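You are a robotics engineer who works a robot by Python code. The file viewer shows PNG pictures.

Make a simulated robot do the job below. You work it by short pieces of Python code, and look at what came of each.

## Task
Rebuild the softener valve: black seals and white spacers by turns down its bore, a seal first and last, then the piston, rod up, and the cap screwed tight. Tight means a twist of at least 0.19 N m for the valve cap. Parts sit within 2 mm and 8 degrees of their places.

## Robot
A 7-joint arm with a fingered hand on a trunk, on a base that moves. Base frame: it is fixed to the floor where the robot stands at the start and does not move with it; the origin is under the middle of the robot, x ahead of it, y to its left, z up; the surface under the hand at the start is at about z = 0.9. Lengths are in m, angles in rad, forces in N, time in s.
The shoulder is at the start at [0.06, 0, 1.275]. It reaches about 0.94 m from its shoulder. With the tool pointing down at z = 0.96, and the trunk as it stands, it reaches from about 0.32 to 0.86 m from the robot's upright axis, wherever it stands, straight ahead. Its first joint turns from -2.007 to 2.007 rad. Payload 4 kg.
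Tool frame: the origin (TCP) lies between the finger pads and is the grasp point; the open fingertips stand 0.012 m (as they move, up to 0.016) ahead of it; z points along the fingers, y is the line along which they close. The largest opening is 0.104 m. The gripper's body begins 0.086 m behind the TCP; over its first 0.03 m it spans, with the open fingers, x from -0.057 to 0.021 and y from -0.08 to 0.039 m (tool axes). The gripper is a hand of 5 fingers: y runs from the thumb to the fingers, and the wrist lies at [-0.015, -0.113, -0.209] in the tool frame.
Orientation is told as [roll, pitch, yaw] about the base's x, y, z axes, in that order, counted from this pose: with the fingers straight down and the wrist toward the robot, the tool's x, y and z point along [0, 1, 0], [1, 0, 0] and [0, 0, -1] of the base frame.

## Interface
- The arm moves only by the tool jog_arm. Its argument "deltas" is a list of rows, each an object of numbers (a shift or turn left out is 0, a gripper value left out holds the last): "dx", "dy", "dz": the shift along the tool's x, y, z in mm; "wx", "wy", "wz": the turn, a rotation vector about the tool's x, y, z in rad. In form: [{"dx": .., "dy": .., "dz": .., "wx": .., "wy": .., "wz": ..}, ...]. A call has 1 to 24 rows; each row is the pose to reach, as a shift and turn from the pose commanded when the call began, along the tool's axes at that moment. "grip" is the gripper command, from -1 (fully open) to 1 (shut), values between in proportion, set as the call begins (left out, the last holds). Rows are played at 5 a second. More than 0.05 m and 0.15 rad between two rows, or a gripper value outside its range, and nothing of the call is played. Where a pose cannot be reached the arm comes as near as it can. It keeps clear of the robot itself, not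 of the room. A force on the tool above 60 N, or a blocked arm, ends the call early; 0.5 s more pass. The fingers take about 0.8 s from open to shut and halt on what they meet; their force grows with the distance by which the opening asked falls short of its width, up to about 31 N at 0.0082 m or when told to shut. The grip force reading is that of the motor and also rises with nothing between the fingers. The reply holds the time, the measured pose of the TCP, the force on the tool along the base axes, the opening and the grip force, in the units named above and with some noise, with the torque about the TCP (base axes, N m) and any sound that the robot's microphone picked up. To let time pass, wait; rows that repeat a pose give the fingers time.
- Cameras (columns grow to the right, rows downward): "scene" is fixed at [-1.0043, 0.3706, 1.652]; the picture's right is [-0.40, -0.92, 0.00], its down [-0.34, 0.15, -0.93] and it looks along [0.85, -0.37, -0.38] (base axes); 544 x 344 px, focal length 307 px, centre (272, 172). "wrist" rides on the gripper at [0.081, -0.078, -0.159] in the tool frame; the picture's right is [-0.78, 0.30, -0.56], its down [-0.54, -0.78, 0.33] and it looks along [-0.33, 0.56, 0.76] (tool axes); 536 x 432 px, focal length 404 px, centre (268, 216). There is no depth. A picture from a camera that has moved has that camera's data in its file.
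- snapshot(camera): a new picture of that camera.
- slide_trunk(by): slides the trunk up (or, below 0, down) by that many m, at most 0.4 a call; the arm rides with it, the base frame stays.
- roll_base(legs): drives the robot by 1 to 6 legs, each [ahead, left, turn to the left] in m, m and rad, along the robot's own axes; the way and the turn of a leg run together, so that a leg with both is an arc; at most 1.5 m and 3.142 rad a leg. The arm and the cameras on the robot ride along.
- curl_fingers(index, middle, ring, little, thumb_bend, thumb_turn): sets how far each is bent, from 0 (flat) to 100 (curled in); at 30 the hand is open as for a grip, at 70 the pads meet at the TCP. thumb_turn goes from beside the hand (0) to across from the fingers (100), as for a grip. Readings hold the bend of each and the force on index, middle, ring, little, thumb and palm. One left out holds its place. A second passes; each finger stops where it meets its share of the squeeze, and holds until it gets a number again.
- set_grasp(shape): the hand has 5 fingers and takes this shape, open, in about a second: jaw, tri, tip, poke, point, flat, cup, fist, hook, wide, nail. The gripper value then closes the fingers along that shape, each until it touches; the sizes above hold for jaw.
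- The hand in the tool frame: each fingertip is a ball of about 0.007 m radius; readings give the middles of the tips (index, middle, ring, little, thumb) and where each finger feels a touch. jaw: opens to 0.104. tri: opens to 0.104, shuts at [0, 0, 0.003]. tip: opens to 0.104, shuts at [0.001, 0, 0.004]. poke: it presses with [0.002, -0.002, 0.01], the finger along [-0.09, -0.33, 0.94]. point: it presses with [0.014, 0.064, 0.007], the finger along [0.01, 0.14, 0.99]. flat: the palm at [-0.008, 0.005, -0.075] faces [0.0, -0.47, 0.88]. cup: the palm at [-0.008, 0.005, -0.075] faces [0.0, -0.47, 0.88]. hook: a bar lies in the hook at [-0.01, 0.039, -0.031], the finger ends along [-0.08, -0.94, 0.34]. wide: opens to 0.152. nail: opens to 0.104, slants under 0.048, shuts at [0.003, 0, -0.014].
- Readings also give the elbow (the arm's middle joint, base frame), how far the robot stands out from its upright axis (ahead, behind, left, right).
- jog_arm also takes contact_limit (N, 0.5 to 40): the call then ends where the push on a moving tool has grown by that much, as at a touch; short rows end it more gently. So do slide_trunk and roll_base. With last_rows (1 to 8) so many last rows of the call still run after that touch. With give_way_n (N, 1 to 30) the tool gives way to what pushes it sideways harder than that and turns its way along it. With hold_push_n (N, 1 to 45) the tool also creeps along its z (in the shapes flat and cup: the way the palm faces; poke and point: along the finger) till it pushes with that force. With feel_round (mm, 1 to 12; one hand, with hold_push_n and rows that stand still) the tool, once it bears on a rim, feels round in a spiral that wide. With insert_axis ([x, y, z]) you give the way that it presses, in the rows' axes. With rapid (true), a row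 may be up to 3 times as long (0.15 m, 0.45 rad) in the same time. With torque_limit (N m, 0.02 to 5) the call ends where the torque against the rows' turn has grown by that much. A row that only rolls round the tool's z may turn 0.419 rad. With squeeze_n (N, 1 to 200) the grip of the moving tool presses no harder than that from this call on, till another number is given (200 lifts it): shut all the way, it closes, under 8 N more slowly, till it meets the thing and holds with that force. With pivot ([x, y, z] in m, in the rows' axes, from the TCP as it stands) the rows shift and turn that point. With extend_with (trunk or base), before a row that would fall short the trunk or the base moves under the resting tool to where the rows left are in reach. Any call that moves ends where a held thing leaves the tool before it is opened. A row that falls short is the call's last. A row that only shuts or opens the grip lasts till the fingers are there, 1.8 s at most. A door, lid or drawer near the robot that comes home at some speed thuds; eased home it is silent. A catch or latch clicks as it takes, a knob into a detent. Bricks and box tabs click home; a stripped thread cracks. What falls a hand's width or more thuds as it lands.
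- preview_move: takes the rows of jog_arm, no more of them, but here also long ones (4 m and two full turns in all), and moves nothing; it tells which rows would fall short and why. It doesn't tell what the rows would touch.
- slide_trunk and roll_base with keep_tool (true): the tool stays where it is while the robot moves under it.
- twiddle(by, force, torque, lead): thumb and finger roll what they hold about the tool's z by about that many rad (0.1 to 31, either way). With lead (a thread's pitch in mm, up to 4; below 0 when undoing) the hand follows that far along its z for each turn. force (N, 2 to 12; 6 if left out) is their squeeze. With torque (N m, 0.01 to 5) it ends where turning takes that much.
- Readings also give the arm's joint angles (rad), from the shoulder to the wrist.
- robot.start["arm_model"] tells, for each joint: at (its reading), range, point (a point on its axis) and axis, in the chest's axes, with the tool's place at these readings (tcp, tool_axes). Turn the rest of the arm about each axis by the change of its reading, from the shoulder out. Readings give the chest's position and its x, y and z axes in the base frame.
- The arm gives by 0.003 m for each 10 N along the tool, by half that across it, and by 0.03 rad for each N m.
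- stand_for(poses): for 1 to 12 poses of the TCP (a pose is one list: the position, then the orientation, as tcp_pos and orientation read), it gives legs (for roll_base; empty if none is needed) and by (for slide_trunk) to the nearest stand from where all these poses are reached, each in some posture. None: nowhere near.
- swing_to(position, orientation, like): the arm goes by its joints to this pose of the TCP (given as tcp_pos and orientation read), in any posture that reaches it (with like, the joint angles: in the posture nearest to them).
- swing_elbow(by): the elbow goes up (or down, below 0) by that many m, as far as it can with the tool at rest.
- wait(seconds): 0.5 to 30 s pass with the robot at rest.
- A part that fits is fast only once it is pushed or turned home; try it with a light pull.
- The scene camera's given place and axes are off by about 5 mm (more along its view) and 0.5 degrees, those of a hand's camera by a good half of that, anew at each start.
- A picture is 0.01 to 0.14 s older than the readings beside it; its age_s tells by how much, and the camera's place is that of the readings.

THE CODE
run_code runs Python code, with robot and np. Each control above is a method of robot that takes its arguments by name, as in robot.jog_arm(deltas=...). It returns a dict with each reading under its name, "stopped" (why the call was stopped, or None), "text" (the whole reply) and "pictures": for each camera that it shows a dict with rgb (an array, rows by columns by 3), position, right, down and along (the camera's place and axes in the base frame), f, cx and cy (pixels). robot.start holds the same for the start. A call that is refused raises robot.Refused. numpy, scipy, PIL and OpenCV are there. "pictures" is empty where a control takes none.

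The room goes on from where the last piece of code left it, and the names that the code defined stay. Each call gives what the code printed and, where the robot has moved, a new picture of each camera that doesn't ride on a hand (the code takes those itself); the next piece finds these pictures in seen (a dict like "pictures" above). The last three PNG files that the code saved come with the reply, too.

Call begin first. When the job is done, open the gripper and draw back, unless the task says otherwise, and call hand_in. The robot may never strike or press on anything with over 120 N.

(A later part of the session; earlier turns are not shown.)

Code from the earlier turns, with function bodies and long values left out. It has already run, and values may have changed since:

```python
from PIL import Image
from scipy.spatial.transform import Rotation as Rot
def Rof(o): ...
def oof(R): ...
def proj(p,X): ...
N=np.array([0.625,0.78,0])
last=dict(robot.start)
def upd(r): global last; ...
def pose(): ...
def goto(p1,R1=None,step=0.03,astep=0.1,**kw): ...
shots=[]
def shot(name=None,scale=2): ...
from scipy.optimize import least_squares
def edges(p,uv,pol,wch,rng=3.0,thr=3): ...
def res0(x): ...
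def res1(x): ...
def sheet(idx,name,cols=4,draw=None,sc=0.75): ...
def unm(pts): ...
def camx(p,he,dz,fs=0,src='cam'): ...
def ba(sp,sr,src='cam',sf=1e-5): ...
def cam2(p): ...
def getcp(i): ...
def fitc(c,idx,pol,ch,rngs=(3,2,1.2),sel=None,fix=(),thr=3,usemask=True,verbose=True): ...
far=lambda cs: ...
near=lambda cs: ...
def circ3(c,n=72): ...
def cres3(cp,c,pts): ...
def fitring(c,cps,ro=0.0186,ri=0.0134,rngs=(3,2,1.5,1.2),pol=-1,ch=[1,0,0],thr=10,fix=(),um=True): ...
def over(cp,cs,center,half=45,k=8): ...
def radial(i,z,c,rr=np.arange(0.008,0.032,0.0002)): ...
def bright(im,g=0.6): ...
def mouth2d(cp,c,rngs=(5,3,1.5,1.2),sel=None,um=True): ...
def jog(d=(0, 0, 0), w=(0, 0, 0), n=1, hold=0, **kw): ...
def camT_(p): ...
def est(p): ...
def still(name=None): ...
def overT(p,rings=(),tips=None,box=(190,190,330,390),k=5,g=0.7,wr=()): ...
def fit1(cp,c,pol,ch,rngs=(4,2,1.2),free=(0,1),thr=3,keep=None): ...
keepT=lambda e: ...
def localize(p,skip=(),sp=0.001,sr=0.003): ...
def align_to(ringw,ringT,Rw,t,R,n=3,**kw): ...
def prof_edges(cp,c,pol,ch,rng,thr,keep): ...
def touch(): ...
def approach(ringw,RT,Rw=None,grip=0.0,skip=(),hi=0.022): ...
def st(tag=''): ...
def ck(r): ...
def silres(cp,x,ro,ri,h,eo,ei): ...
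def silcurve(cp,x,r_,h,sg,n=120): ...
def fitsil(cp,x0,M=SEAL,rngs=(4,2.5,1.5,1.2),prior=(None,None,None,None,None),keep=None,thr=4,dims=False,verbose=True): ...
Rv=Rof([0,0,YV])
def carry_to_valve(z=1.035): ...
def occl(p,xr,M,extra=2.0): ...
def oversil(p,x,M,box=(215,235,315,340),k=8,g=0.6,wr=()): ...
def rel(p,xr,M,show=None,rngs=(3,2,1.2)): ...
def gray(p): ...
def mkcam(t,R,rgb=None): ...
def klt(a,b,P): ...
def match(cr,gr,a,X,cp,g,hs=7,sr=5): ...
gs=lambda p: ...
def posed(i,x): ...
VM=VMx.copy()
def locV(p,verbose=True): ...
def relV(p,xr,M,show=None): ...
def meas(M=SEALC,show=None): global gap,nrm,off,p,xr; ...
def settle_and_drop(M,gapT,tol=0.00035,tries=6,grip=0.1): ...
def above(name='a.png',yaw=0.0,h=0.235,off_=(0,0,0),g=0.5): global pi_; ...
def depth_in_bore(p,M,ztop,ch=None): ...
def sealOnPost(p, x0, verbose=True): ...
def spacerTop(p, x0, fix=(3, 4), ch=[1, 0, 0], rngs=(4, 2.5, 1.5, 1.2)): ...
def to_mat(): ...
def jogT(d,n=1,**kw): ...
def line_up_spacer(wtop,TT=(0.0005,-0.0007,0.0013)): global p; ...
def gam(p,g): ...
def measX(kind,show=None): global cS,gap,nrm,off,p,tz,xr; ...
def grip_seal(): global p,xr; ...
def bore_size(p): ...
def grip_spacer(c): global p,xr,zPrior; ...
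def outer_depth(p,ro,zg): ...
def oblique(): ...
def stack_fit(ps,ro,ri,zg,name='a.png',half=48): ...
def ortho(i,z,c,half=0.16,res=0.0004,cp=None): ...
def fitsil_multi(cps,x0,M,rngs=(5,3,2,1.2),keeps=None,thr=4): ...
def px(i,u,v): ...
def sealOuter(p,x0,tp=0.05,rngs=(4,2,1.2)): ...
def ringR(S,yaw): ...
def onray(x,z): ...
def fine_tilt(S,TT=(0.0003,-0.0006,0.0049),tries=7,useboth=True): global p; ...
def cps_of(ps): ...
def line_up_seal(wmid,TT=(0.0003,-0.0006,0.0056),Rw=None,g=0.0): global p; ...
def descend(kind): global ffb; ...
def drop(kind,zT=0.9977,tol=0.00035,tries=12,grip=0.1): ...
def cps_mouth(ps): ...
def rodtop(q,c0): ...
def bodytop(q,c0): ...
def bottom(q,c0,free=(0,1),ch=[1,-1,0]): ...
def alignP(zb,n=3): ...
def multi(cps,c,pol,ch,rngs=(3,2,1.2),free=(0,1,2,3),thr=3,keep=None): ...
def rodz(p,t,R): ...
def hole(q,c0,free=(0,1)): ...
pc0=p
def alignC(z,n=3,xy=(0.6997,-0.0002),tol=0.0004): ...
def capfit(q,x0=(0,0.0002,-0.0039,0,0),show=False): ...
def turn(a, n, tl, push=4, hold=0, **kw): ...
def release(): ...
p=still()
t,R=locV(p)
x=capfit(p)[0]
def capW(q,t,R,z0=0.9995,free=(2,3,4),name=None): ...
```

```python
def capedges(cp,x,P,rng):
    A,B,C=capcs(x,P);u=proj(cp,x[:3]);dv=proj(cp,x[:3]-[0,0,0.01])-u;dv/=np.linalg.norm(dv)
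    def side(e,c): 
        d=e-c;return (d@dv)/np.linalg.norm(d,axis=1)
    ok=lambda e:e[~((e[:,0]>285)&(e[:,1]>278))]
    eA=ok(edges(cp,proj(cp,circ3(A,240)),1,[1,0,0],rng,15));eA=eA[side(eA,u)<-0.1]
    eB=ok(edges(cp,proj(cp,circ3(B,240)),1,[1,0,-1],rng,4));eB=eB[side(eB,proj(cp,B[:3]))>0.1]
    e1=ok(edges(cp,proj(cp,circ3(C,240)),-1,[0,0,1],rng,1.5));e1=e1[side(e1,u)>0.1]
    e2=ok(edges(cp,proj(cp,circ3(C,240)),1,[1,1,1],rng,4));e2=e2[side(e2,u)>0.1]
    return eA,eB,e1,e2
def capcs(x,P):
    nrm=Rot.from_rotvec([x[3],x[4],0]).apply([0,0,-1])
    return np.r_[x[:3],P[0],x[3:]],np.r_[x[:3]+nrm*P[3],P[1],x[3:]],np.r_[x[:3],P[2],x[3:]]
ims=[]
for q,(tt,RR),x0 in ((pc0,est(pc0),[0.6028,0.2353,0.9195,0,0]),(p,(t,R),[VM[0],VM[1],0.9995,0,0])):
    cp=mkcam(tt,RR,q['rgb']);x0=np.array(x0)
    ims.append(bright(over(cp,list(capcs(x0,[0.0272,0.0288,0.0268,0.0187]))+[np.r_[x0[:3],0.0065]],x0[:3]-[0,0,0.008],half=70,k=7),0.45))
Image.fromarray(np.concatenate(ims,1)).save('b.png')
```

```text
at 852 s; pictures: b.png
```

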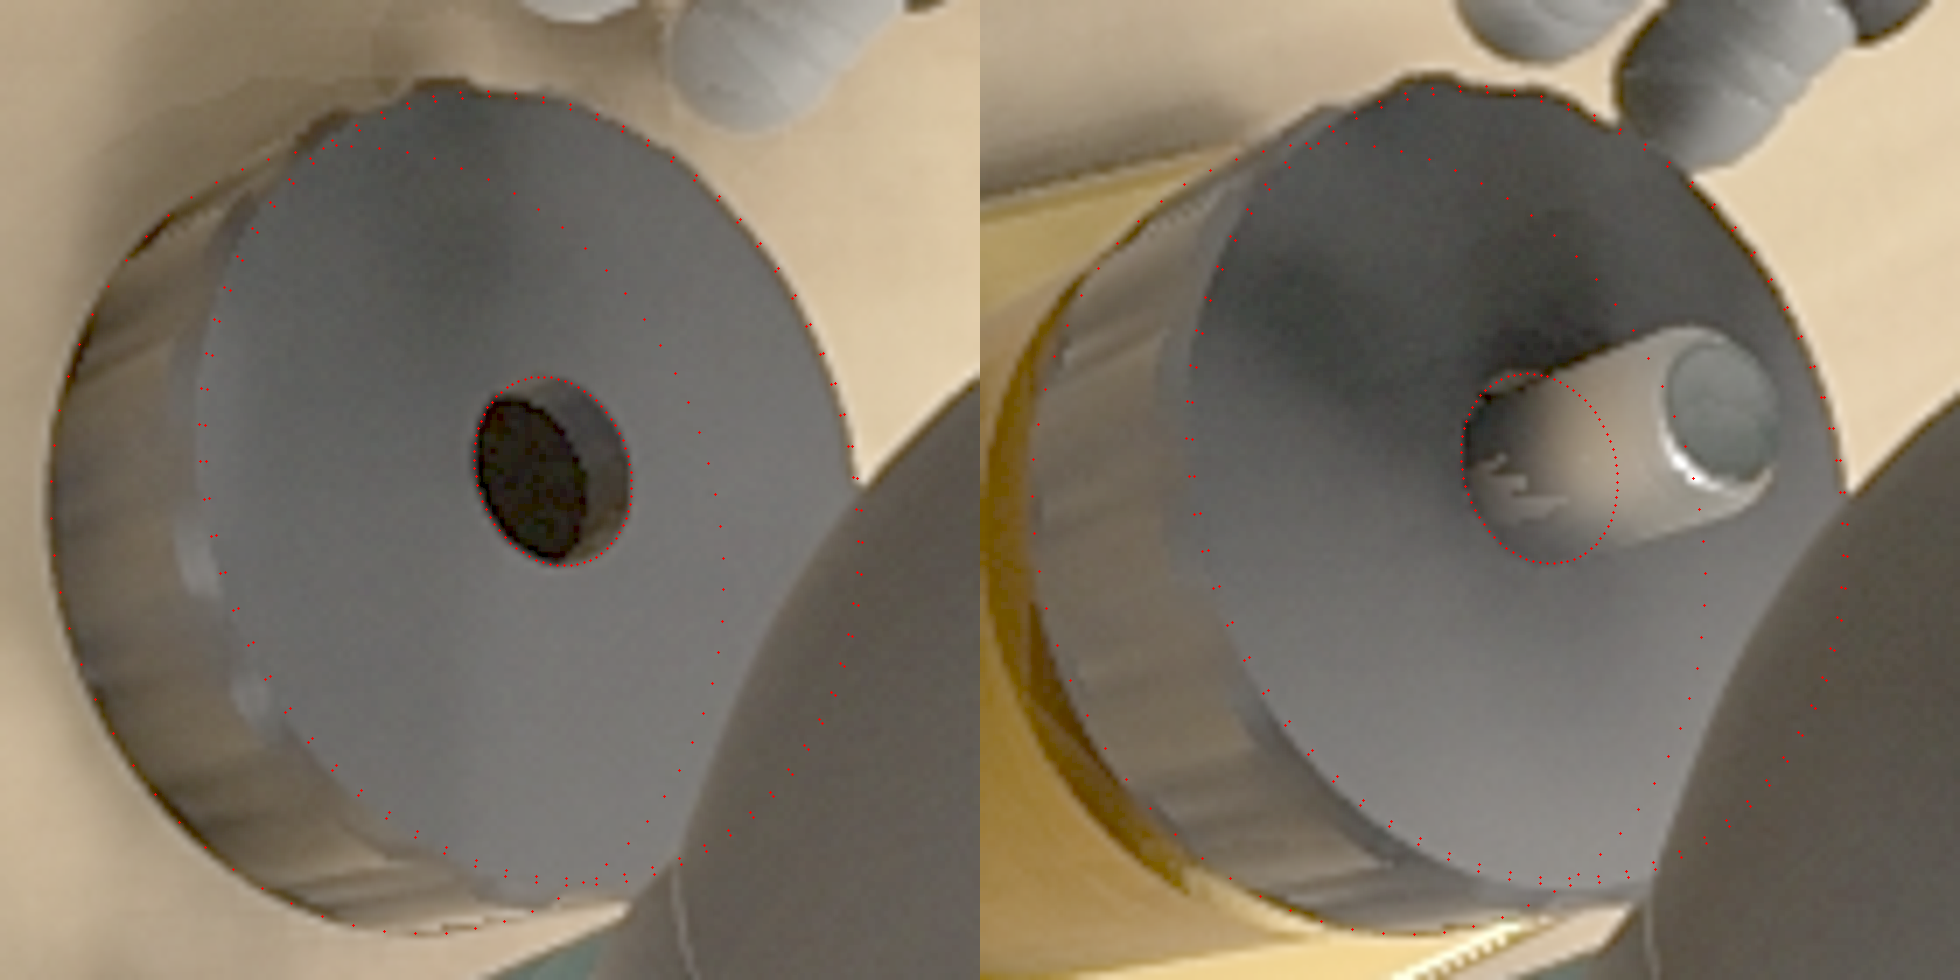

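```python
total=0.8
def stroke(zc,y0=0.8,a=1.6,tl=0.14,sq=16):
    global total
    ck(goto([0.7002,0.0003,zc],Rof([0,0,y0]),astep=0.1,contact_limit=5))
    upd(robot.jog_arm(deltas=[dict(dx=0)]*2,grip=-0.2))
    upd(robot.jog_arm(deltas=[dict(dx=0)]*5,grip=1,squeeze_n=sq));st('grip');print(last['moment'],last['orientation'],last['elbow'])
    ya=last['orientation'][2]
    r=turn(a,20,tl,push=3)
    total+=ya-last['orientation'][2]
    upd(robot.wait(seconds=0.5));st('end');print(last['moment'],'total',total)
    return r
r=stroke(0.9955)
p=shot('a.png')
```

```text
grip 858.1 z 0.994 w 0.0494 ff [7.5, 7.7, 16.0] mF  [0.29, -0.44, -0.06] touch  [[0.0077, 0.0271, 0.0038], [-0.008, 0.0286, 0.0041], -, -, [-0.0005, -0.0287, 0.0025]] tips [[0.0092, 0.032, 0.004], [-0.0091, 0.032, 0.0036], [-0.0014, -0.0337, 0.0026]]
[-0.06, 0.01, -0.04] [0.0, -0.001, 0.8] [0.3526, -0.1403, 1.4143]
turn stop: None | pos [0.6998, 0.0014, 0.995] ori [0.005, -0.001, -0.798] F [2.5, -3.0, 2.0] M [-0.02, -0.07, 0.03] ff [8.7, 9.4, 0.1, 0.0, 14.5, 0.0] ["joints allow a turn about the tool's z of: [1.222, -2.618]"]
end 863.3 z 0.995 w 0.049 ff [8.8, 9.5, 14.4] mF  [0.79, -3.68, 2.62] touch  [[0.0079, 0.0273, 0.0045], [-0.0085, 0.0296, 0.0026], -, -, [-0.0002, -0.0282, 0.0035]] tips [[0.0095, 0.0324, 0.004], [-0.0081, 0.0325, 0.0041], [-0.0014, -0.0328, 0.0036]]
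[-0.05, -0.01, 0.05] total 2.398
shot 283
at 863 s; pictures: scene, a.png
```

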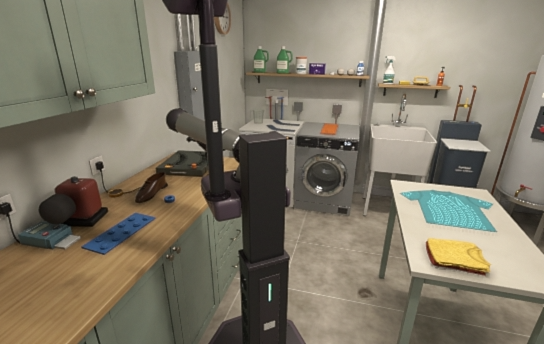

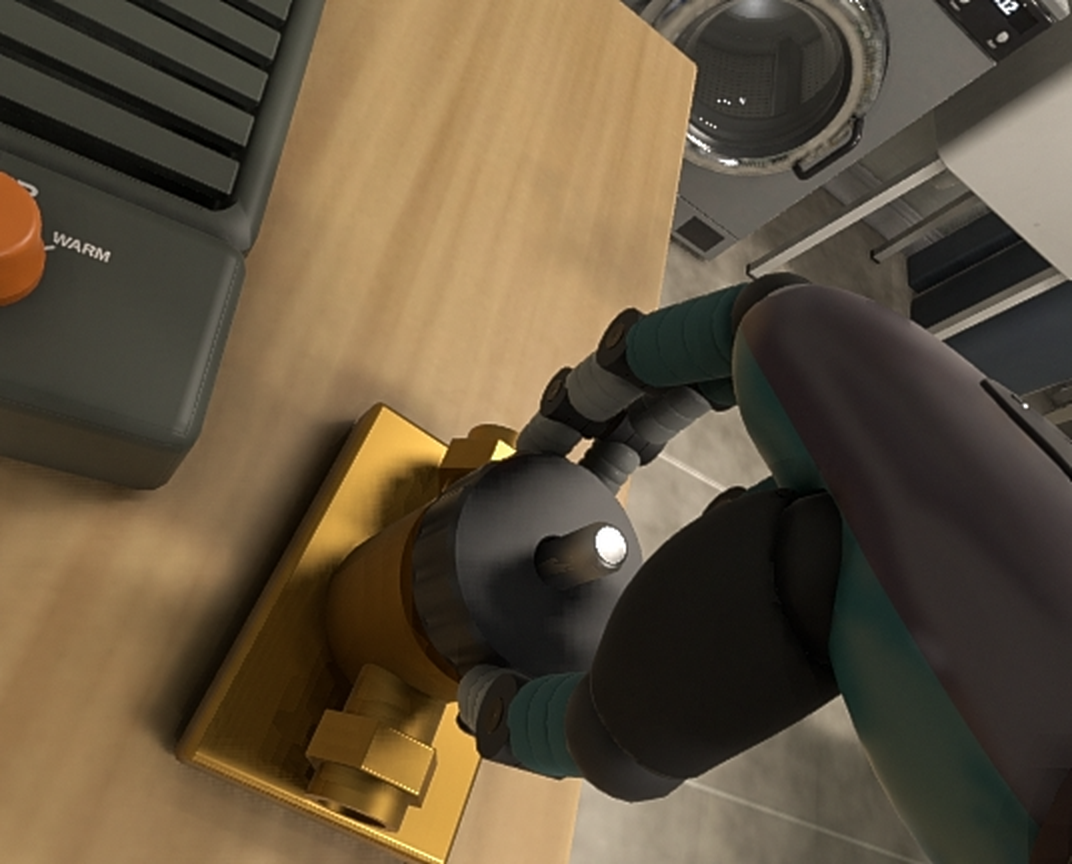

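```python
def capz(q,t,R,z0,name=None):
    cp=mkcam(t,R,q['rgb']);x=np.array([VM[0],VM[1],z0,0,0]);P=[0.0272,0.0288,0.0268,0.0187]
    for rng in (4,2.5,1.3):
        eA,eB,e1,e2=capedges(cp,x,P,rng)
        def f(z):
            xx=x.copy();xx[2]=z[0];A,B,C=capcs(xx,P);return np.r_[cres3(cp,A,eA),cres3(cp,B,eB)]
        sol=least_squares(f,[x[2]],x_scale=.001,loss='soft_l1',f_scale=.3);x[2]=sol.x[0]
    if name: Image.fromarray(bright(over(cp,list(capcs(x,P))+[np.r_[x[:3],0.0065]],x[:3]-[0,0,0.008],half=85,k=5),0.45)).save(name)
    return round(x[2],4),len(eA),len(eB),np.median(np.abs(sol.fun)).round(2)
print('prev',capz(p_prev:=shots[282],*locV(shots[282],False),0.9995))
def check(z0,name='b.png'):
    global p,t,R
    release()
    ck(goto([0.7000,-0.0002,z0-0.004],Rv,astep=0.1,contact_limit=5))
    p=still();t,R=locV(p);z=capz(p,t,R,z0,name);print(t,oof(R),'cap top',z);return z[0]
zc=check(0.9987)
```

```text
prev (np.float64(0.9997), 49, 62, np.float64(0.34))
shot 284
locV n 61 dx [-0.2  0.1 -0.3  0.7 -0.1  1.2] med 0.08
[ 0.6997 -0.0006  0.991 ] [0.0025 0.0047 0.0001] cap top (np.float64(0.9989), 49, 66, np.float64(0.35))
at 869 s; pictures: scene, b.png
```

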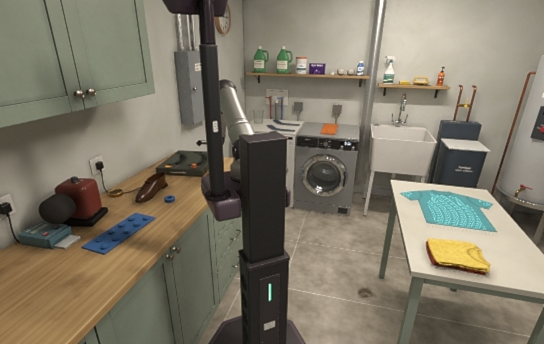

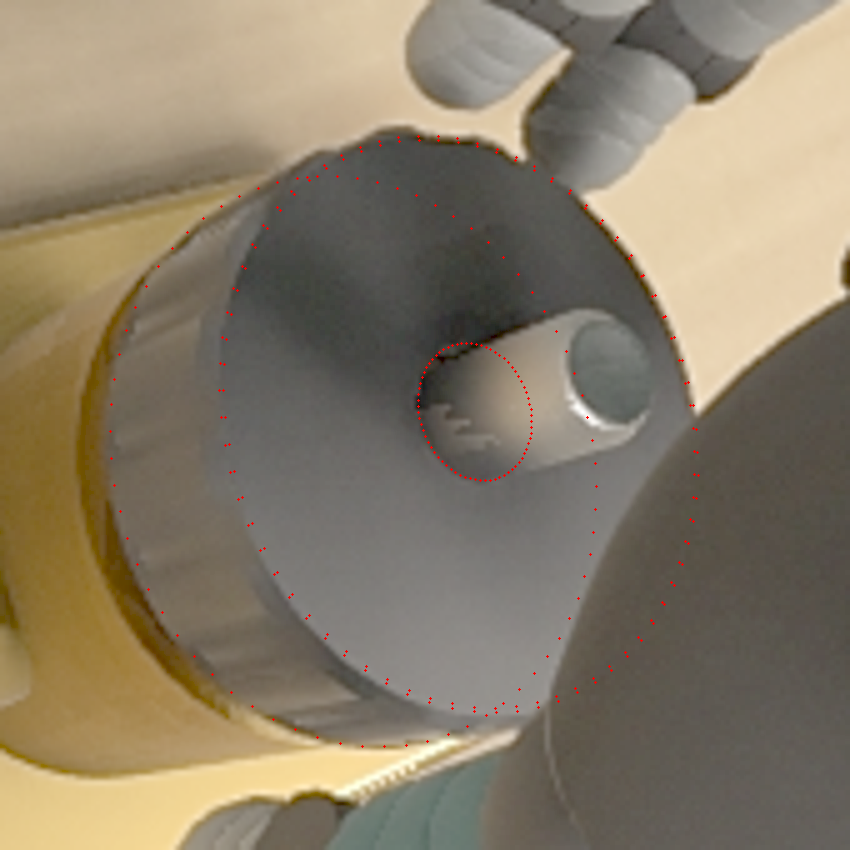

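```python
def stroke(zc,y0=0.8,a=1.6,tl=0.14,sq=16):
    global total
    tgt=np.array([0.7001,-0.0002,zc])
    ck(goto(tgt,Rof([0,0,y0]),astep=0.1,contact_limit=5))
    upd(robot.jog_arm(deltas=[dict(dx=0)]*2,grip=-0.2))
    if np.linalg.norm(pose()[0]-tgt)>0.001: ck(goto(tgt,Rof([0,0,y0]),contact_limit=5))
    upd(robot.jog_arm(deltas=[dict(dx=0)]*5,grip=1,squeeze_n=sq));print('grip',last['tcp_pos'],last['width'],last['finger forces'],last['wrist_force'],last['moment'])
    ya=last['orientation'][2]
    r=turn(a,20,tl,push=3)
    total+=ya-last['orientation'][2]
    upd(robot.wait(seconds=0.5));print('end',last['wrist_force'],last['moment'],'total',round(total,2))
    return r
for k in range(3):
    r=stroke(zc-0.0042-0.00077*k)
    if r['stopped']:break
    if k<2: release()
if not r['stopped']: zc=check(zc-0.0023)
else: shot('a.png')
```

```text
grip [0.6993, -0.001, 0.9962] 0.0498 [7.8, 7.8, 0.1, 0.0, 14.4, 0.0] [0.9, 1.2, -0.1] [0.0, 0.0, 0.02]
turn stop: None | pos [0.7, 0.0001, 0.9948] ori [0.003, 0.004, -0.799] F [-1.3, 0.4, 2.8] M [-0.05, -0.03, 0.03] ff [7.4, 7.6, 0.1, 0.0, 15.4, 0.0] ["joints allow a turn about the tool's z of: [1.222, -2.618]"]
end [-0.6, -0.3, 1.9] [-0.05, 0.02, 0.02] total 4.0
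grip [0.6995, 0.0018, 0.9951] 0.0495 [7.1, 9.0, 0.0, 0.0, 15.2, 0.1] [2.5, -0.6, 0.9] [0.01, -0.01, 0.0]
turn stop: None | pos [0.7009, 0.0005, 0.9933] ori [0.006, -0.009, -0.798] F [0.9, -3.3, 4.5] M [0.02, 0.08, 0.01] ff [8.6, 9.4, 0.0, 0.0, 14.5, 0.1] ["joints allow a turn about the tool's z of: [1.222, -2.618]"]
end [1.9, -3.1, 2.7] [0.02, 0.0, 0.07] total 5.6
grip [0.6995, -0.0013, 0.9947] 0.0495 [7.4, 7.8, 0.0, 0.0, 14.4, 0.1] [1.3, -0.2, -0.3] [0.01, -0.01, 0.01]
turn stop: None | pos [0.7, 0.0016, 0.9938] ori [0.004, -0.008, -0.795] F [-0.5, -0.2, 3.4] M [0.01, 0.01, 0.04] ff [9.1, 8.2, 0.0, 0.1, 15.9, 0.0] ["joints allow a turn about the tool's z of: [1.222, -2.618]"]
end [0.4, -0.1, 2.6] [0.0, 0.02, 0.0] total 7.2
shot 285
locV n 61 dx [ 0.1  0.6  0.5  0.9 -1.   0.5] med 0.07
[ 0.6995 -0.0011  0.9931] [-0.0044 -0.0026 -0.0032] cap top (np.float64(0.9967), 55, 49, np.float64(0.25))
at 919 s; pictures: scene, b.png
```

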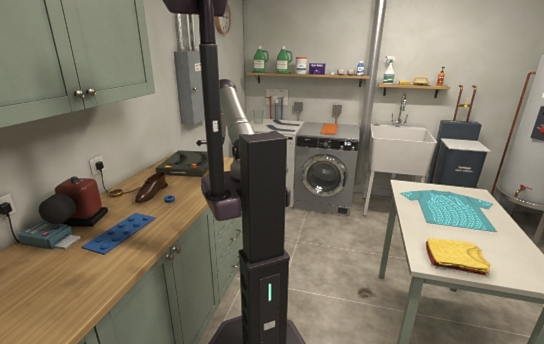

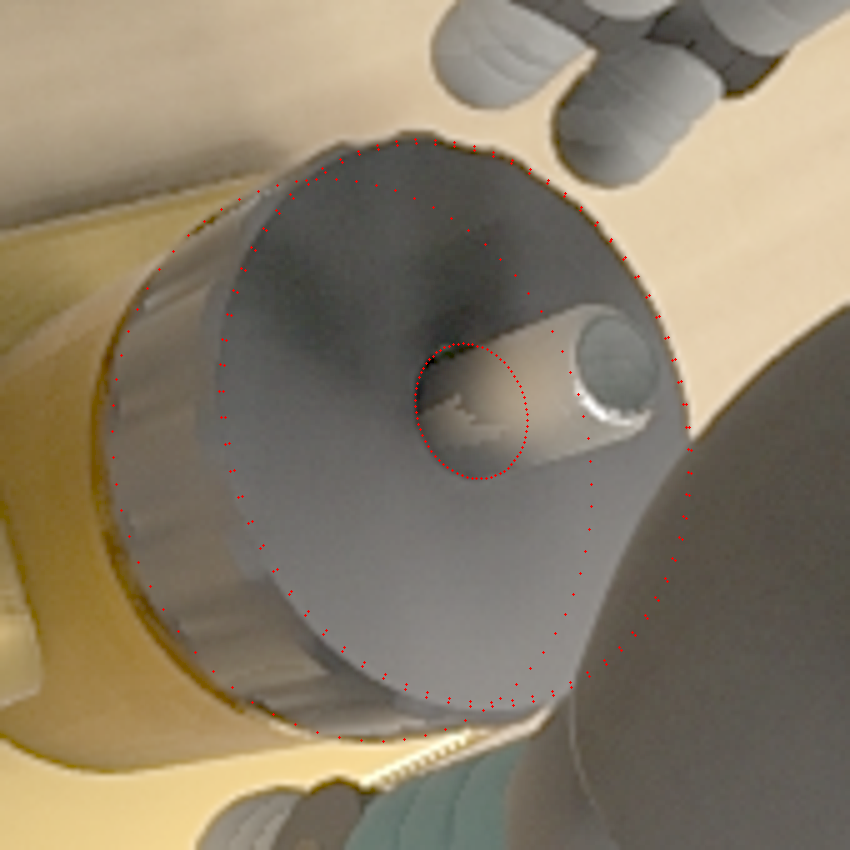

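```python
for k in range(4):
    r=stroke(zc-0.005-0.00077*k)
    if r['stopped']:break
    if k<3: release()
if not r['stopped']: zc=check(zc-0.0031)
else: shot('a.png')
```

```text
grip [0.7004, -0.0011, 0.9906] 0.0491 [8.3, 8.9, 0.0, 0.1, 14.7, 0.0] [2.0, 0.4, 0.4] [-0.02, -0.01, 0.02]
turn stop: None | pos [0.7003, -0.0004, 0.9885] ori [-0.003, -0.009, -0.799] F [-1.7, -0.8, 3.4] M [-0.01, -0.04, 0.05] ff [7.0, 8.3, 0.1, 0.0, 15.5, 0.1] ["joints allow a turn about the tool's z of: [1.222, -2.618]"]
end [-1.7, -2.5, 3.1] [-0.01, 0.05, 0.05] total 8.79
grip [0.7009, -0.0001, 0.9912] 0.0486 [7.7, 8.4, 0.0, 0.0, 15.7, 0.0] [0.3, 0.3, -0.4] [-0.01, 0.0, 0.03]
turn stop: None | pos [0.7008, -0.0001, 0.9901] ori [-0.002, -0.004, -0.798] F [-2.7, -2.4, 2.7] M [-0.06, -0.03, 0.04] ff [7.2, 8.8, 0.0, 0.0, 16.4, 0.0] ["joints allow a turn about the tool's z of: [1.222, -2.618]"]
end [-0.6, -1.3, 3.3] [0.01, -0.01, 0.01] total 10.39
grip [0.7, -0.0005, 0.9905] 0.0491 [8.0, 7.7, 0.1, 0.0, 15.2, 0.0] [0.0, 0.2, -0.6] [0.01, 0.03, 0.0]
turn stop: None | pos [0.6994, -0.0008, 0.9892] ori [0.007, -0.002, -0.804] F [-3.9, -1.6, 3.6] M [0.02, 0.01, 0.05] ff [7.1, 8.1, 0.1, 0.0, 17.1, 0.0] ["joints allow a turn about the tool's z of: [1.222, -2.618]"]
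end [-4.2, 0.3, 2.9] [0.0, 0.03, 0.03] total 11.99
grip [0.6997, -0.0001, 0.9882] 0.0495 [7.4, 7.8, 0.1, 0.0, 14.3, 0.1] [0.6, 0.8, 0.1] [-0.08, 0.01, -0.07]
turn stop: None | pos [0.6993, 0.0006, 0.9887] ori [0.009, 0.0, -0.798] F [1.1, -1.1, 2.6] M [0.01, -0.01, 0.02] ff [8.8, 8.3, 0.0, 0.0, 15.4, 0.0] ["joints allow a turn about the tool's z of: [1.222, -2.618]"]
end [1.3, -1.2, 3.7] [0.0, 0.01, 0.06] total 13.59
shot 286
locV n 61 dx [-0.3 -0.1  0.   0.7 -1.  -0.5] med 0.07
[ 0.7    -0.0009  0.9908] [0.0003 0.0062 0.0006] cap top (np.float64(0.9936), 53, 63, np.float64(0.29))
at 984 s; pictures: scene, b.png
```

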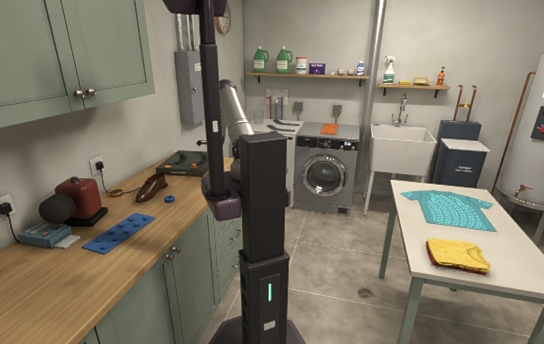

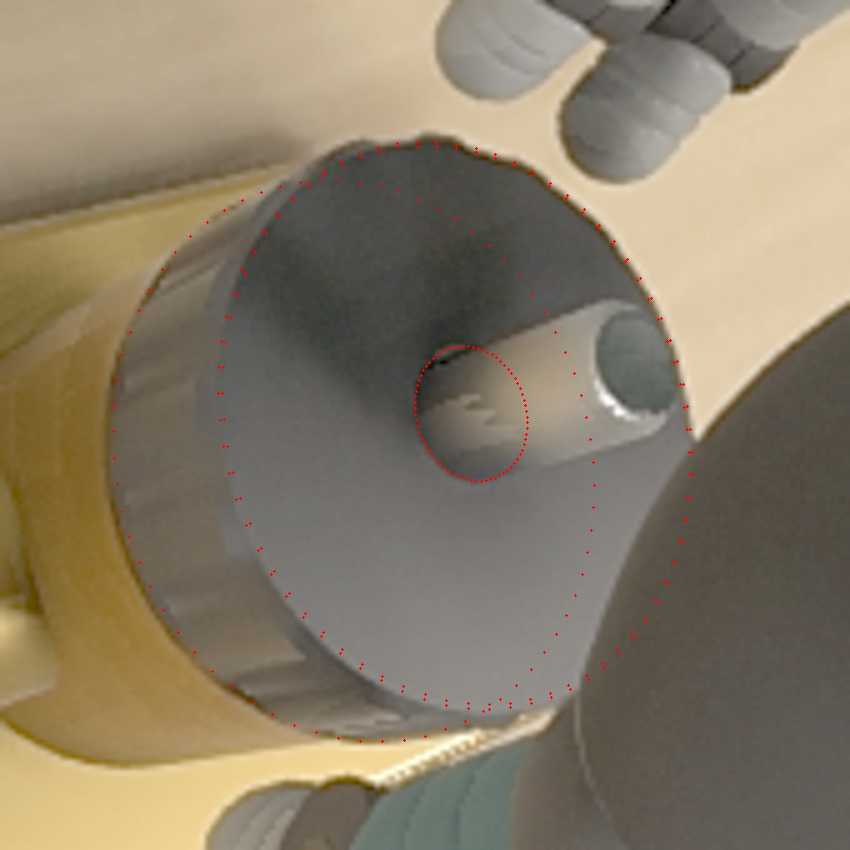

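```python
def stroke2(zc,y0=0.8,tl=0.11,sq=9):
    global total
    tgt=np.array([0.7001,-0.0002,zc])
    ck(goto(tgt,Rof([0,0,y0]),astep=0.1,contact_limit=5))
    upd(robot.jog_arm(deltas=[dict(dx=0)]*2,grip=-0.2))
    if np.linalg.norm(pose()[0]-tgt)>0.001: ck(goto(tgt,Rof([0,0,y0]),contact_limit=5))
    upd(robot.jog_arm(deltas=[dict(dx=0)]*5,grip=1,squeeze_n=sq));print('grip',last['tcp_pos'],last['width'],last['finger forces'],last['wrist_force'],last['moment'])
    for j in range(2):
        ya=last['orientation'][2]
        r=turn(0.8,24,tl,push=2.5)
        total+=ya-last['orientation'][2]
        if r['stopped'] or r['moment'][2]>0.11:break
    upd(robot.wait(seconds=0.5));print('end',last['wrist_force'],last['moment'],'total',round(total,2))
    return bool(r['stopped'] or r['moment'][2]>0.11)
for k in range(3):
    s_=stroke2(zc-0.005-0.00077*k)
    if s_:break
    if k<2: release()
if not s_: zc=check(zc-0.0023)
else: shot('a.png')
```

```text
grip [0.7003, -0.001, 0.9889] 0.051 [4.6, 4.3, 0.1, 0.0, 8.6, 0.0] [0.6, -0.7, -0.7] [0.01, 0.02, -0.01]
turn stop: None | pos [0.6999, -0.0002, 0.9878] ori [0.004, 0.001, -0.004] F [0.0, -1.9, 1.9] M [-0.02, 0.04, 0.05] ff [4.2, 4.4, 0.1, 0.0, 8.8, 0.0] ["joints allow a turn about the tool's z of: [2.094, -1.745]"]
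turn stop: None | pos [0.6999, 0.0001, 0.9873] ori [0.0, -0.004, -0.804] F [-0.7, -1.6, 2.5] M [-0.03, -0.05, 0.0] ff [4.9, 5.3, 0.1, 0.0, 8.7, 0.0] ["joints allow a turn about the tool's z of: [1.222, -2.618]"]
end [0.3, -1.1, 2.5] [-0.02, -0.03, 0.05] total 15.19
grip [0.7005, 0.0001, 0.9866] 0.0508 [4.0, 3.7, 0.0, 0.0, 9.1, 0.0] [-1.0, -0.7, 0.1] [0.02, 0.0, 0.0]
turn stop: None | pos [0.7012, 0.0015, 0.9855] ori [0.004, 0.001, 0.0] F [-0.8, -2.9, 1.7] M [0.0, -0.01, 0.05] ff [4.2, 4.7, 0.0, 0.0, 9.5, 0.0] ["joints allow a turn about the tool's z of: [2.094, -1.745]"]
turn stop: None | pos [0.7003, 0.0007, 0.9857] ori [-0.002, -0.008, -0.802] F [0.1, -3.1, 2.4] M [-0.01, 0.02, 0.05] ff [4.9, 5.2, 0.0, 0.0, 8.3, 0.0] ["joints allow a turn about the tool's z of: [1.222, -2.618]"]
end [-1.2, -2.7, 2.2] [0.02, -0.02, 0.04] total 16.8
grip [0.7009, -0.0, 0.9866] 0.05 [4.4, 4.5, 0.0, 0.0, 8.0, 0.0] [0.9, 0.6, 0.4] [0.05, -0.03, -0.01]
turn stop: None | pos [0.7006, -0.0007, 0.9846] ori [0.003, -0.004, 0.005] F [-0.2, -0.2, 1.7] M [0.01, -0.04, 0.05] ff [4.3, 4.4, 0.0, 0.0, 8.2, 0.0] ["joints allow a turn about the tool's z of: [2.094, -1.745]"]
turn stop: None | pos [0.7002, -0.0009, 0.9848] ori [0.006, -0.012, -0.795] F [1.2, -2.4, 2.6] M [-0.05, -0.03, 0.0] ff [5.2, 4.5, 0.0, 0.1, 7.6, 0.0] ["joints allow a turn about the tool's z of: [1.222, -2.618]"]
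end [0.8, -2.2, 2.1] [-0.07, -0.02, 0.02] total 18.39
shot 287
locV n 60 dx [-0.2 -0.3 -0.5 -0.8 -0.3  0.4] med 0.09
[0.6987 0.0002 0.9868] [-0.0029  0.0014 -0.0024] cap top (np.float64(0.9906), 34, 106, np.float64(0.34))
at 1051 s; pictures: scene, b.png
```

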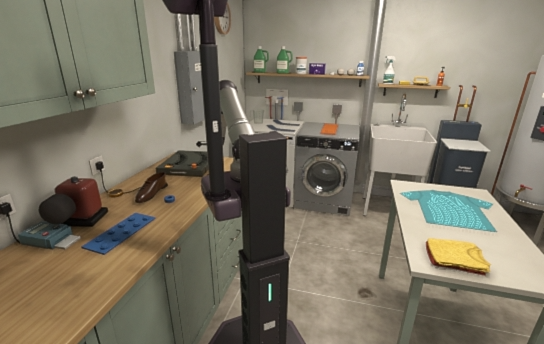

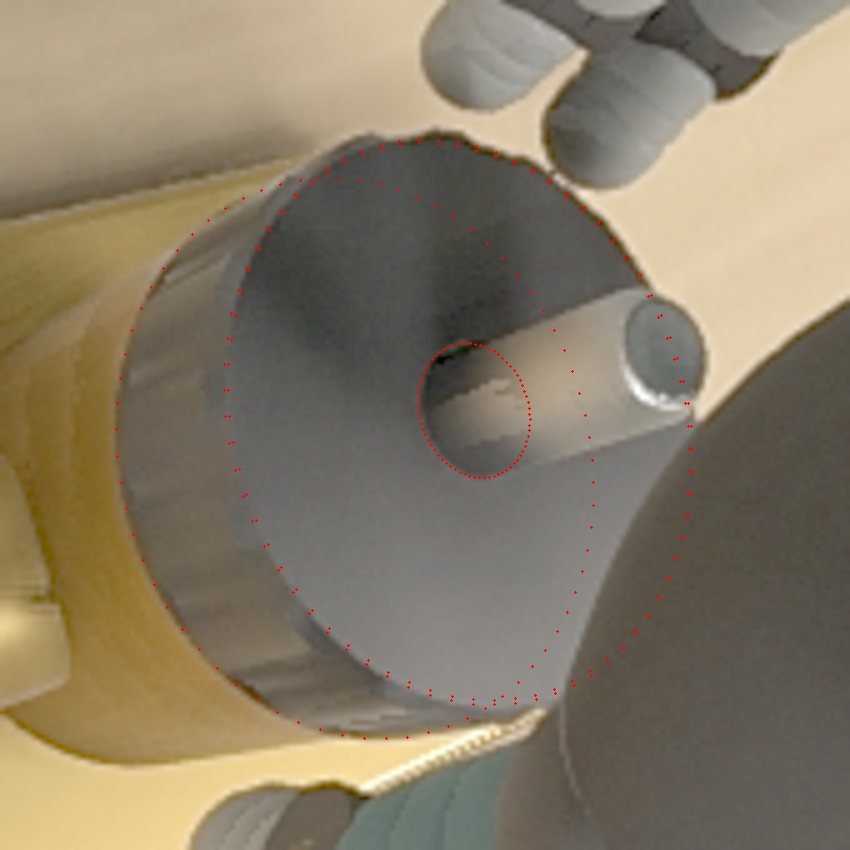

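```python
for k in range(2):
    s_=stroke2(zc-0.0045-0.00077*k,y0=0.7)
    if s_:break
    if k<1: release()
if not s_: zc=check(zc-0.0015)
else:
    shot('a.png');print(last['text'])
```

```text
grip [0.6997, 0.0001, 0.9851] 0.0507 [3.7, 4.6, 0.1, 0.1, 8.6, 0.0] [-0.1, 0.2, 0.1] [0.02, 0.04, 0.03]
turn stop: stopped in row 8: the torque grew by the amount asked; the commanded pose is now the measured one | pos [0.6996, 0.0001, 0.9849] ori [0.004, 0.001, 0.471] F [0.8, 1.2, 1.4] M [0.04, 0.01, 0.14] ff [5.0, 5.0, 0.0, 0.1, 8.5, 0.0] ["joints allow a turn about the tool's z of: [2.618, -1.396]"]
end [-0.3, 0.2, 0.9] [0.03, 0.03, 0.14] total 18.62
shot 288
clock: 1059.3
tcp_pos: [0.6996, 0.0, 0.985]
orientation: [0.004, -0.001, 0.473]
wrist_force: [-0.3, 0.2, 0.9]
mean force: [1.32, -0.09, 0.83]
moment: [0.03, 0.03, 0.14]
width: 0.0504
grasp_force: 8.6
shape: tri
bend: [51.0, 51.0, 100.0, 100.0, 50.0, 100.0]
finger forces: [5.0, 5.2, 0.0, 0.1, 8.6, 0.0]
fingertips: [[0.0093, 0.0328, 0.0045], [-0.0096, 0.0317, 0.0037], [-0.0245, -0.0039, -0.0658], [-0.0374, -0.005, -0.0711], [0.0, -0.0346, 0.0028]]
touch: [[0.0068, 0.0283, 0.004], [-0.0075, 0.0272, 0.0039], -, -, [0.0003, -0.0299, 0.0028]]
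joint angles: [0.414, 1.124, 0.487, 1.318, 0.002, 0.253, -0.775]
elbow: [0.3499, -0.1271, 1.4289]
trunk travel left (down, up): [-0.858, 0.132]
robot x, y, heading: [0.0003, 0.0018, -0.003]
stands out: [0.767, 0.276, 0.276, 0.276]
chest position: [0.0021, 0.0004, 1.2785]
chest axes: [[1.0, 0.0, -0.0022], [0.0, 1.0, -0.0002], [0.0022, 0.0002, 1.0]]
at 1059 s; pictures: scene, a.png
```

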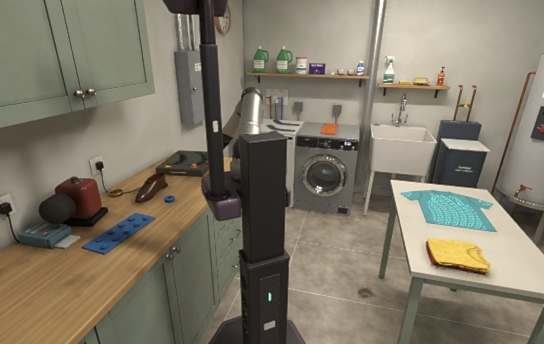

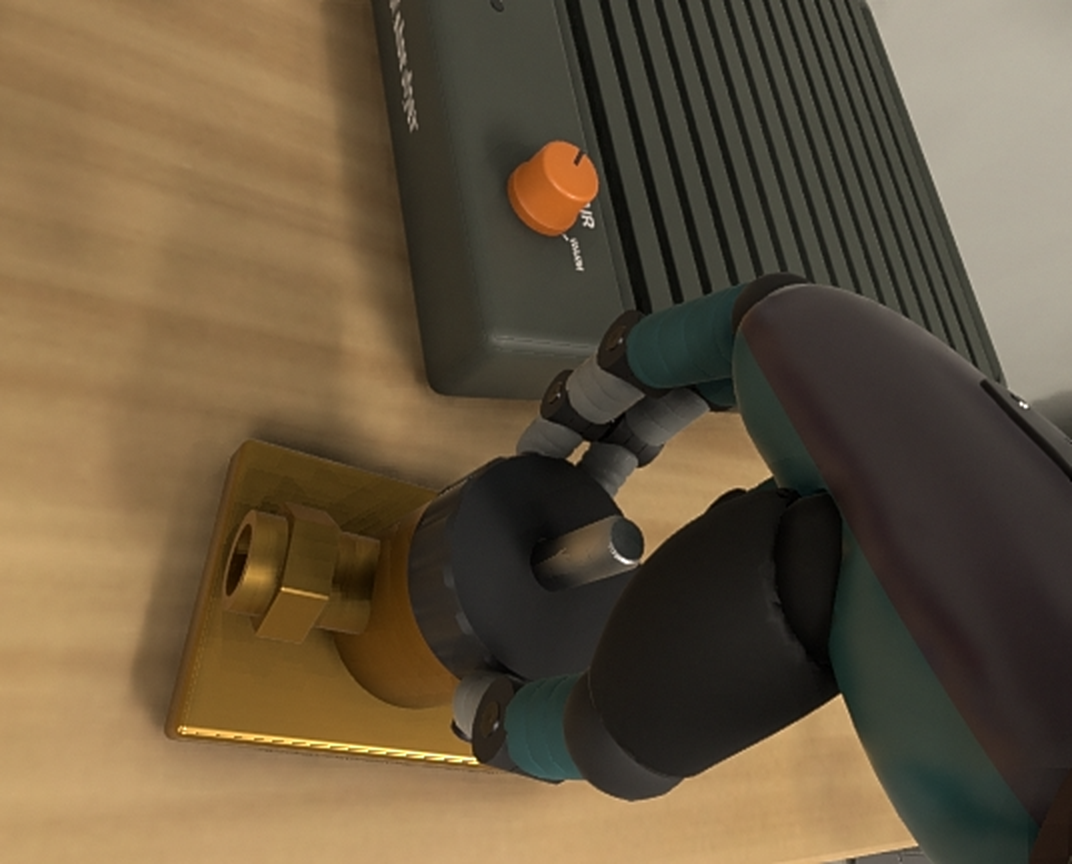

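```python
def Mz(n=6):
    v=[]
    for _ in range(n):
        upd(robot.wait(seconds=0.5));v.append(last['moment'][2])
    return float(np.mean(v)),float(np.std(v))
def snd(r): return [l for l in r['text'].split('\n') if any(w in l.lower() for w in('sound','heard','crack','click','thud'))]
print('now',Mz())
upd(robot.jog_arm(deltas=[dict(dx=0)]*4,grip=1,squeeze_n=16));print(last['finger forces'],Mz())
for k in range(14):
    r=turn(0.025,4,0.1,push=0,hold=1)
    m=Mz(5);print(k,'yaw',last['orientation'][2],'Mz',np.round(m,3),snd(r))
    if m[0]>0.265:break
p=shot('a.png')
```

```text
now (0.15000000000000002, 0.016329931618554516)
[9.1, 8.1, 0.1, 0.0, 16.3, 0.1] (0.14500000000000002, 0.024324199198877374)
turn stop: None | pos [0.6995, 0.0004, 0.987] ori [0.006, 0.001, 0.446] F [-1.4, -2.2, 0.6] M [-0.01, -0.01, 0.15] ff [8.3, 7.8, 0.1, 0.0, 16.8, 0.1] ["joints allow a turn about the tool's z of: [2.443, -1.396]"]
0 yaw 0.446 Mz [0.182 0.013] []
turn stop: None | pos [0.6991, 0.0004, 0.9871] ori [0.002, -0.002, 0.426] F [1.4, -0.3, 0.2] M [0.02, -0.06, 0.24] ff [9.1, 8.3, 0.0, 0.0, 16.1, 0.0] ["joints allow a turn about the tool's z of: [2.443, -1.396]"]
1 yaw 0.423 Mz [0.15  0.065] []
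turn stop: stopped in row 5: the torque grew by the amount asked; the commanded pose is now the measured one | pos [0.6992, -0.0, 0.9873] ori [0.005, -0.004, 0.406] F [0.9, 0.1, 0.5] M [0.02, 0.0, 0.2] ff [9.1, 8.8, 0.1, 0.0, 16.2, 0.0] ["joints allow a turn about the tool's z of: [2.443, -1.396]"]
2 yaw 0.406 Mz [0.202 0.019] []
turn stop: None | pos [0.7016, -0.0005, 0.9867] ori [0.005, -0.004, 0.385] F [-0.4, -1.9, 0.1] M [0.03, 0.0, 0.23] ff [8.7, 8.2, 0.1, 0.0, 16.6, 0.0] ["joints allow a turn about the tool's z of: [2.443, -1.396]"]
3 yaw 0.385 Mz [0.22  0.017] []
turn stop: None | pos [0.7014, -0.0002, 0.9868] ori [0.001, -0.005, 0.36] F [3.1, -1.3, 0.4] M [0.03, -0.05, 0.27] ff [9.1, 9.0, 0.1, 0.0, 15.8, 0.1] ["joints allow a turn about the tool's z of: [2.443, -1.396]"]
4 yaw 0.359 Mz [0.216 0.021] []
turn stop: None | pos [0.6997, 0.0017, 0.9862] ori [0.0, -0.004, 0.337] F [2.0, -2.2, 0.9] M [-0.03, 0.01, 0.25] ff [8.9, 8.8, 0.0, 0.0, 16.1, 0.1] ["joints allow a turn about the tool's z of: [2.443, -1.571]"]
5 yaw 0.337 Mz [0.248 0.019] []
turn stop: None | pos [0.6999, 0.0018, 0.986] ori [0.001, -0.004, 0.31] F [0.0, -2.1, -0.4] M [-0.02, -0.03, 0.26] ff [8.5, 8.3, 0.0, 0.1, 16.9, 0.1] ["joints allow a turn about the tool's z of: [2.443, -1.571]"]
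6 yaw 0.312 Mz [0.266 0.015] []
shot 289
at 1093 s; pictures: scene, a.png
```

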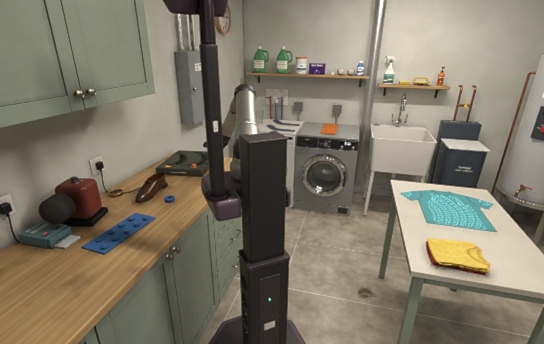

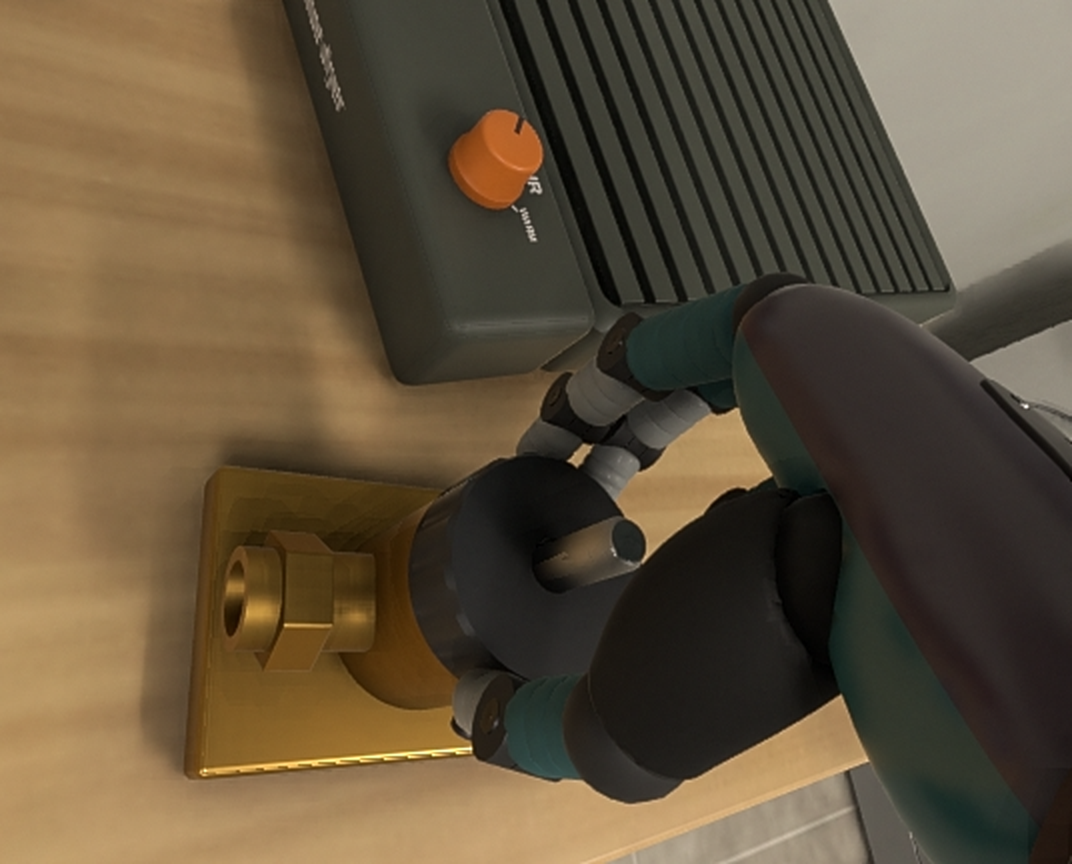

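```python
for k in range(2):
    r=turn(0.022,4,0.12,push=0,hold=1)
    m=Mz(8);print(k,'yaw',last['orientation'][2],'Mz',np.round(m,3),snd(r))
    if m[0]>0.29:break
print(last['text'])
pT=shot()
release();st('open');print('zero',Mz(8))
pU=shot()
Image.fromarray(np.concatenate([overT(q,box=(190,205,340,355),k=5,g=0.45) for q in (shots[288],pT,pU)],1)).save('b.png')
```

```text
turn stop: None | pos [0.7001, 0.0018, 0.9858] ori [0.003, -0.002, 0.291] F [0.9, -1.1, 1.2] M [-0.03, -0.01, 0.29] ff [9.0, 8.9, 0.0, 0.0, 16.6, 0.0] ["joints allow a turn about the tool's z of: [2.443, -1.571]"]
0 yaw 0.291 Mz [0.276 0.015] []
turn stop: None | pos [0.6992, 0.0011, 0.9853] ori [0.003, 0.0, 0.269] F [0.9, -0.8, 1.0] M [0.02, -0.04, 0.28] ff [9.9, 8.6, 0.0, 0.0, 16.2, 0.1] ["joints allow a turn about the tool's z of: [2.269, -1.571]"]
1 yaw 0.269 Mz [0.289 0.018] []
clock: 1103.5
tcp_pos: [0.6991, 0.0012, 0.9854]
orientation: [0.001, -0.001, 0.269]
wrist_force: [0.2, 0.1, 0.4]
mean force: [0.32, 0.4, 0.03]
moment: [0.05, -0.08, 0.28]
width: 0.0478
grasp_force: 16.3
shape: tri
bend: [51.0, 51.0, 100.0, 100.0, 55.0, 99.0]
finger forces: [9.6, 7.4, 0.0, 0.0, 15.9, 0.0]
fingertips: [[0.0088, 0.0321, 0.004], [-0.009, 0.0318, 0.0034], [-0.0245, -0.0039, -0.0658], [-0.0376, -0.0056, -0.0702], [0.0015, -0.0345, 0.0028]]
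touch: [[0.0073, 0.0282, 0.0035], [-0.0081, 0.0272, 0.0042], -, -, [0.0017, -0.0291, 0.0031]]
joint angles: [0.284, 1.059, 0.314, 1.379, 0.094, 0.134, -0.569]
elbow: [0.3521, -0.0884, 1.448]
trunk travel left (down, up): [-0.858, 0.132]
robot x, y, heading: [0.0003, 0.0018, -0.003]
stands out: [0.768, 0.276, 0.276, 0.276]
chest position: [0.0027, 0.0011, 1.2775]
chest axes: [[1.0, 0.0, -0.0022], [0.0, 1.0, -0.0003], [0.0022, 0.0003, 1.0]]
shot 290
open 1105.2 z 0.9858 w 0.0733 ff [0.0, 0.0, 0.0] mF  [0.06, 0.09, 0.0] touch None tips [[0.0087, 0.0447, 0.0035], [-0.009, 0.0437, 0.0037], [0.0004, -0.0455, 0.0031]]
zero (-0.0024999999999999996, 0.017853571071357127)
shot 291
at 1109 s; pictures: scene
```

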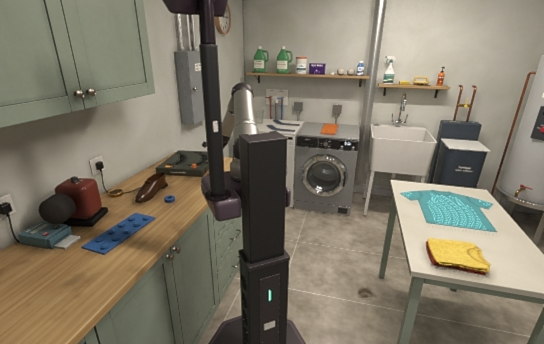

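```python
Image.fromarray(np.concatenate([overT(q,box=(190,205,340,355),k=4,g=0.45) for q in (shots[288],pT,pU)],1)).save('b.png')
upd(robot.jog_arm(deltas=[dict(dx=0)]*2,grip=-0.2))
upd(robot.jog_arm(deltas=[dict(dx=0)]*5,grip=1,squeeze_n=16));y_0=last['orientation'][2];print(last['finger forces'],Mz(4))
for k in range(8):
    r=turn(0.012,3,0,push=0,hold=1)
    m=Mz(4);print(k,'turned',round(y_0-last['orientation'][2],3),'Mz',np.round(m,3),snd(r))
    if m[0]>0.23:break
release();st('open')
pV=still()
Image.fromarray(np.concatenate([overT(q,box=(190,205,340,355),k=5,g=0.45) for q in (pU,pV)],1)).save('c.png')
```

```text
[8.2, 7.4, 0.0, 0.0, 15.3, 0.0] (0.039999999999999994, 0.01870828693386971)
turn stop: None | pos [0.6988, 0.0012, 0.9857] ori [0.003, 0.0, 0.25] F [-0.2, 0.5, 0.5] M [-0.03, -0.01, 0.12] ff [8.4, 7.6, 0.0, 0.1, 14.9, 0.1] ["joints allow a turn about the tool's z of: [2.269, -1.571]"]
0 turned 0.009 Mz [0.11  0.012] []
turn stop: None | pos [0.6993, -0.001, 0.9868] ori [0.001, -0.002, 0.238] F [1.6, 0.2, 0.2] M [-0.01, -0.06, 0.15] ff [8.5, 8.0, 0.0, 0.0, 15.6, 0.1] ["joints allow a turn about the tool's z of: [2.269, -1.571]"]
1 turned 0.019 Mz [0.205 0.018] []
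turn stop: None | pos [0.6993, -0.0009, 0.9869] ori [0.002, -0.001, 0.231] F [0.2, 1.0, 0.0] M [0.02, 0.0, 0.3] ff [8.5, 7.7, 0.0, 0.0, 15.0, 0.1] ["joints allow a turn about the tool's z of: [2.269, -1.571]"]
2 turned 0.028 Mz [0.295 0.015] []
open 1124.4 z 0.9871 w 0.0736 ff [0.0, 0.0, 0.0] mF  [0.22, 0.12, -0.1] touch None tips [[0.0085, 0.0431, 0.0038], [-0.0095, 0.043, 0.0044], [0.0001, -0.0451, 0.0029]]
shot 292
at 1125 s; pictures: scene, b.png, c.png
```

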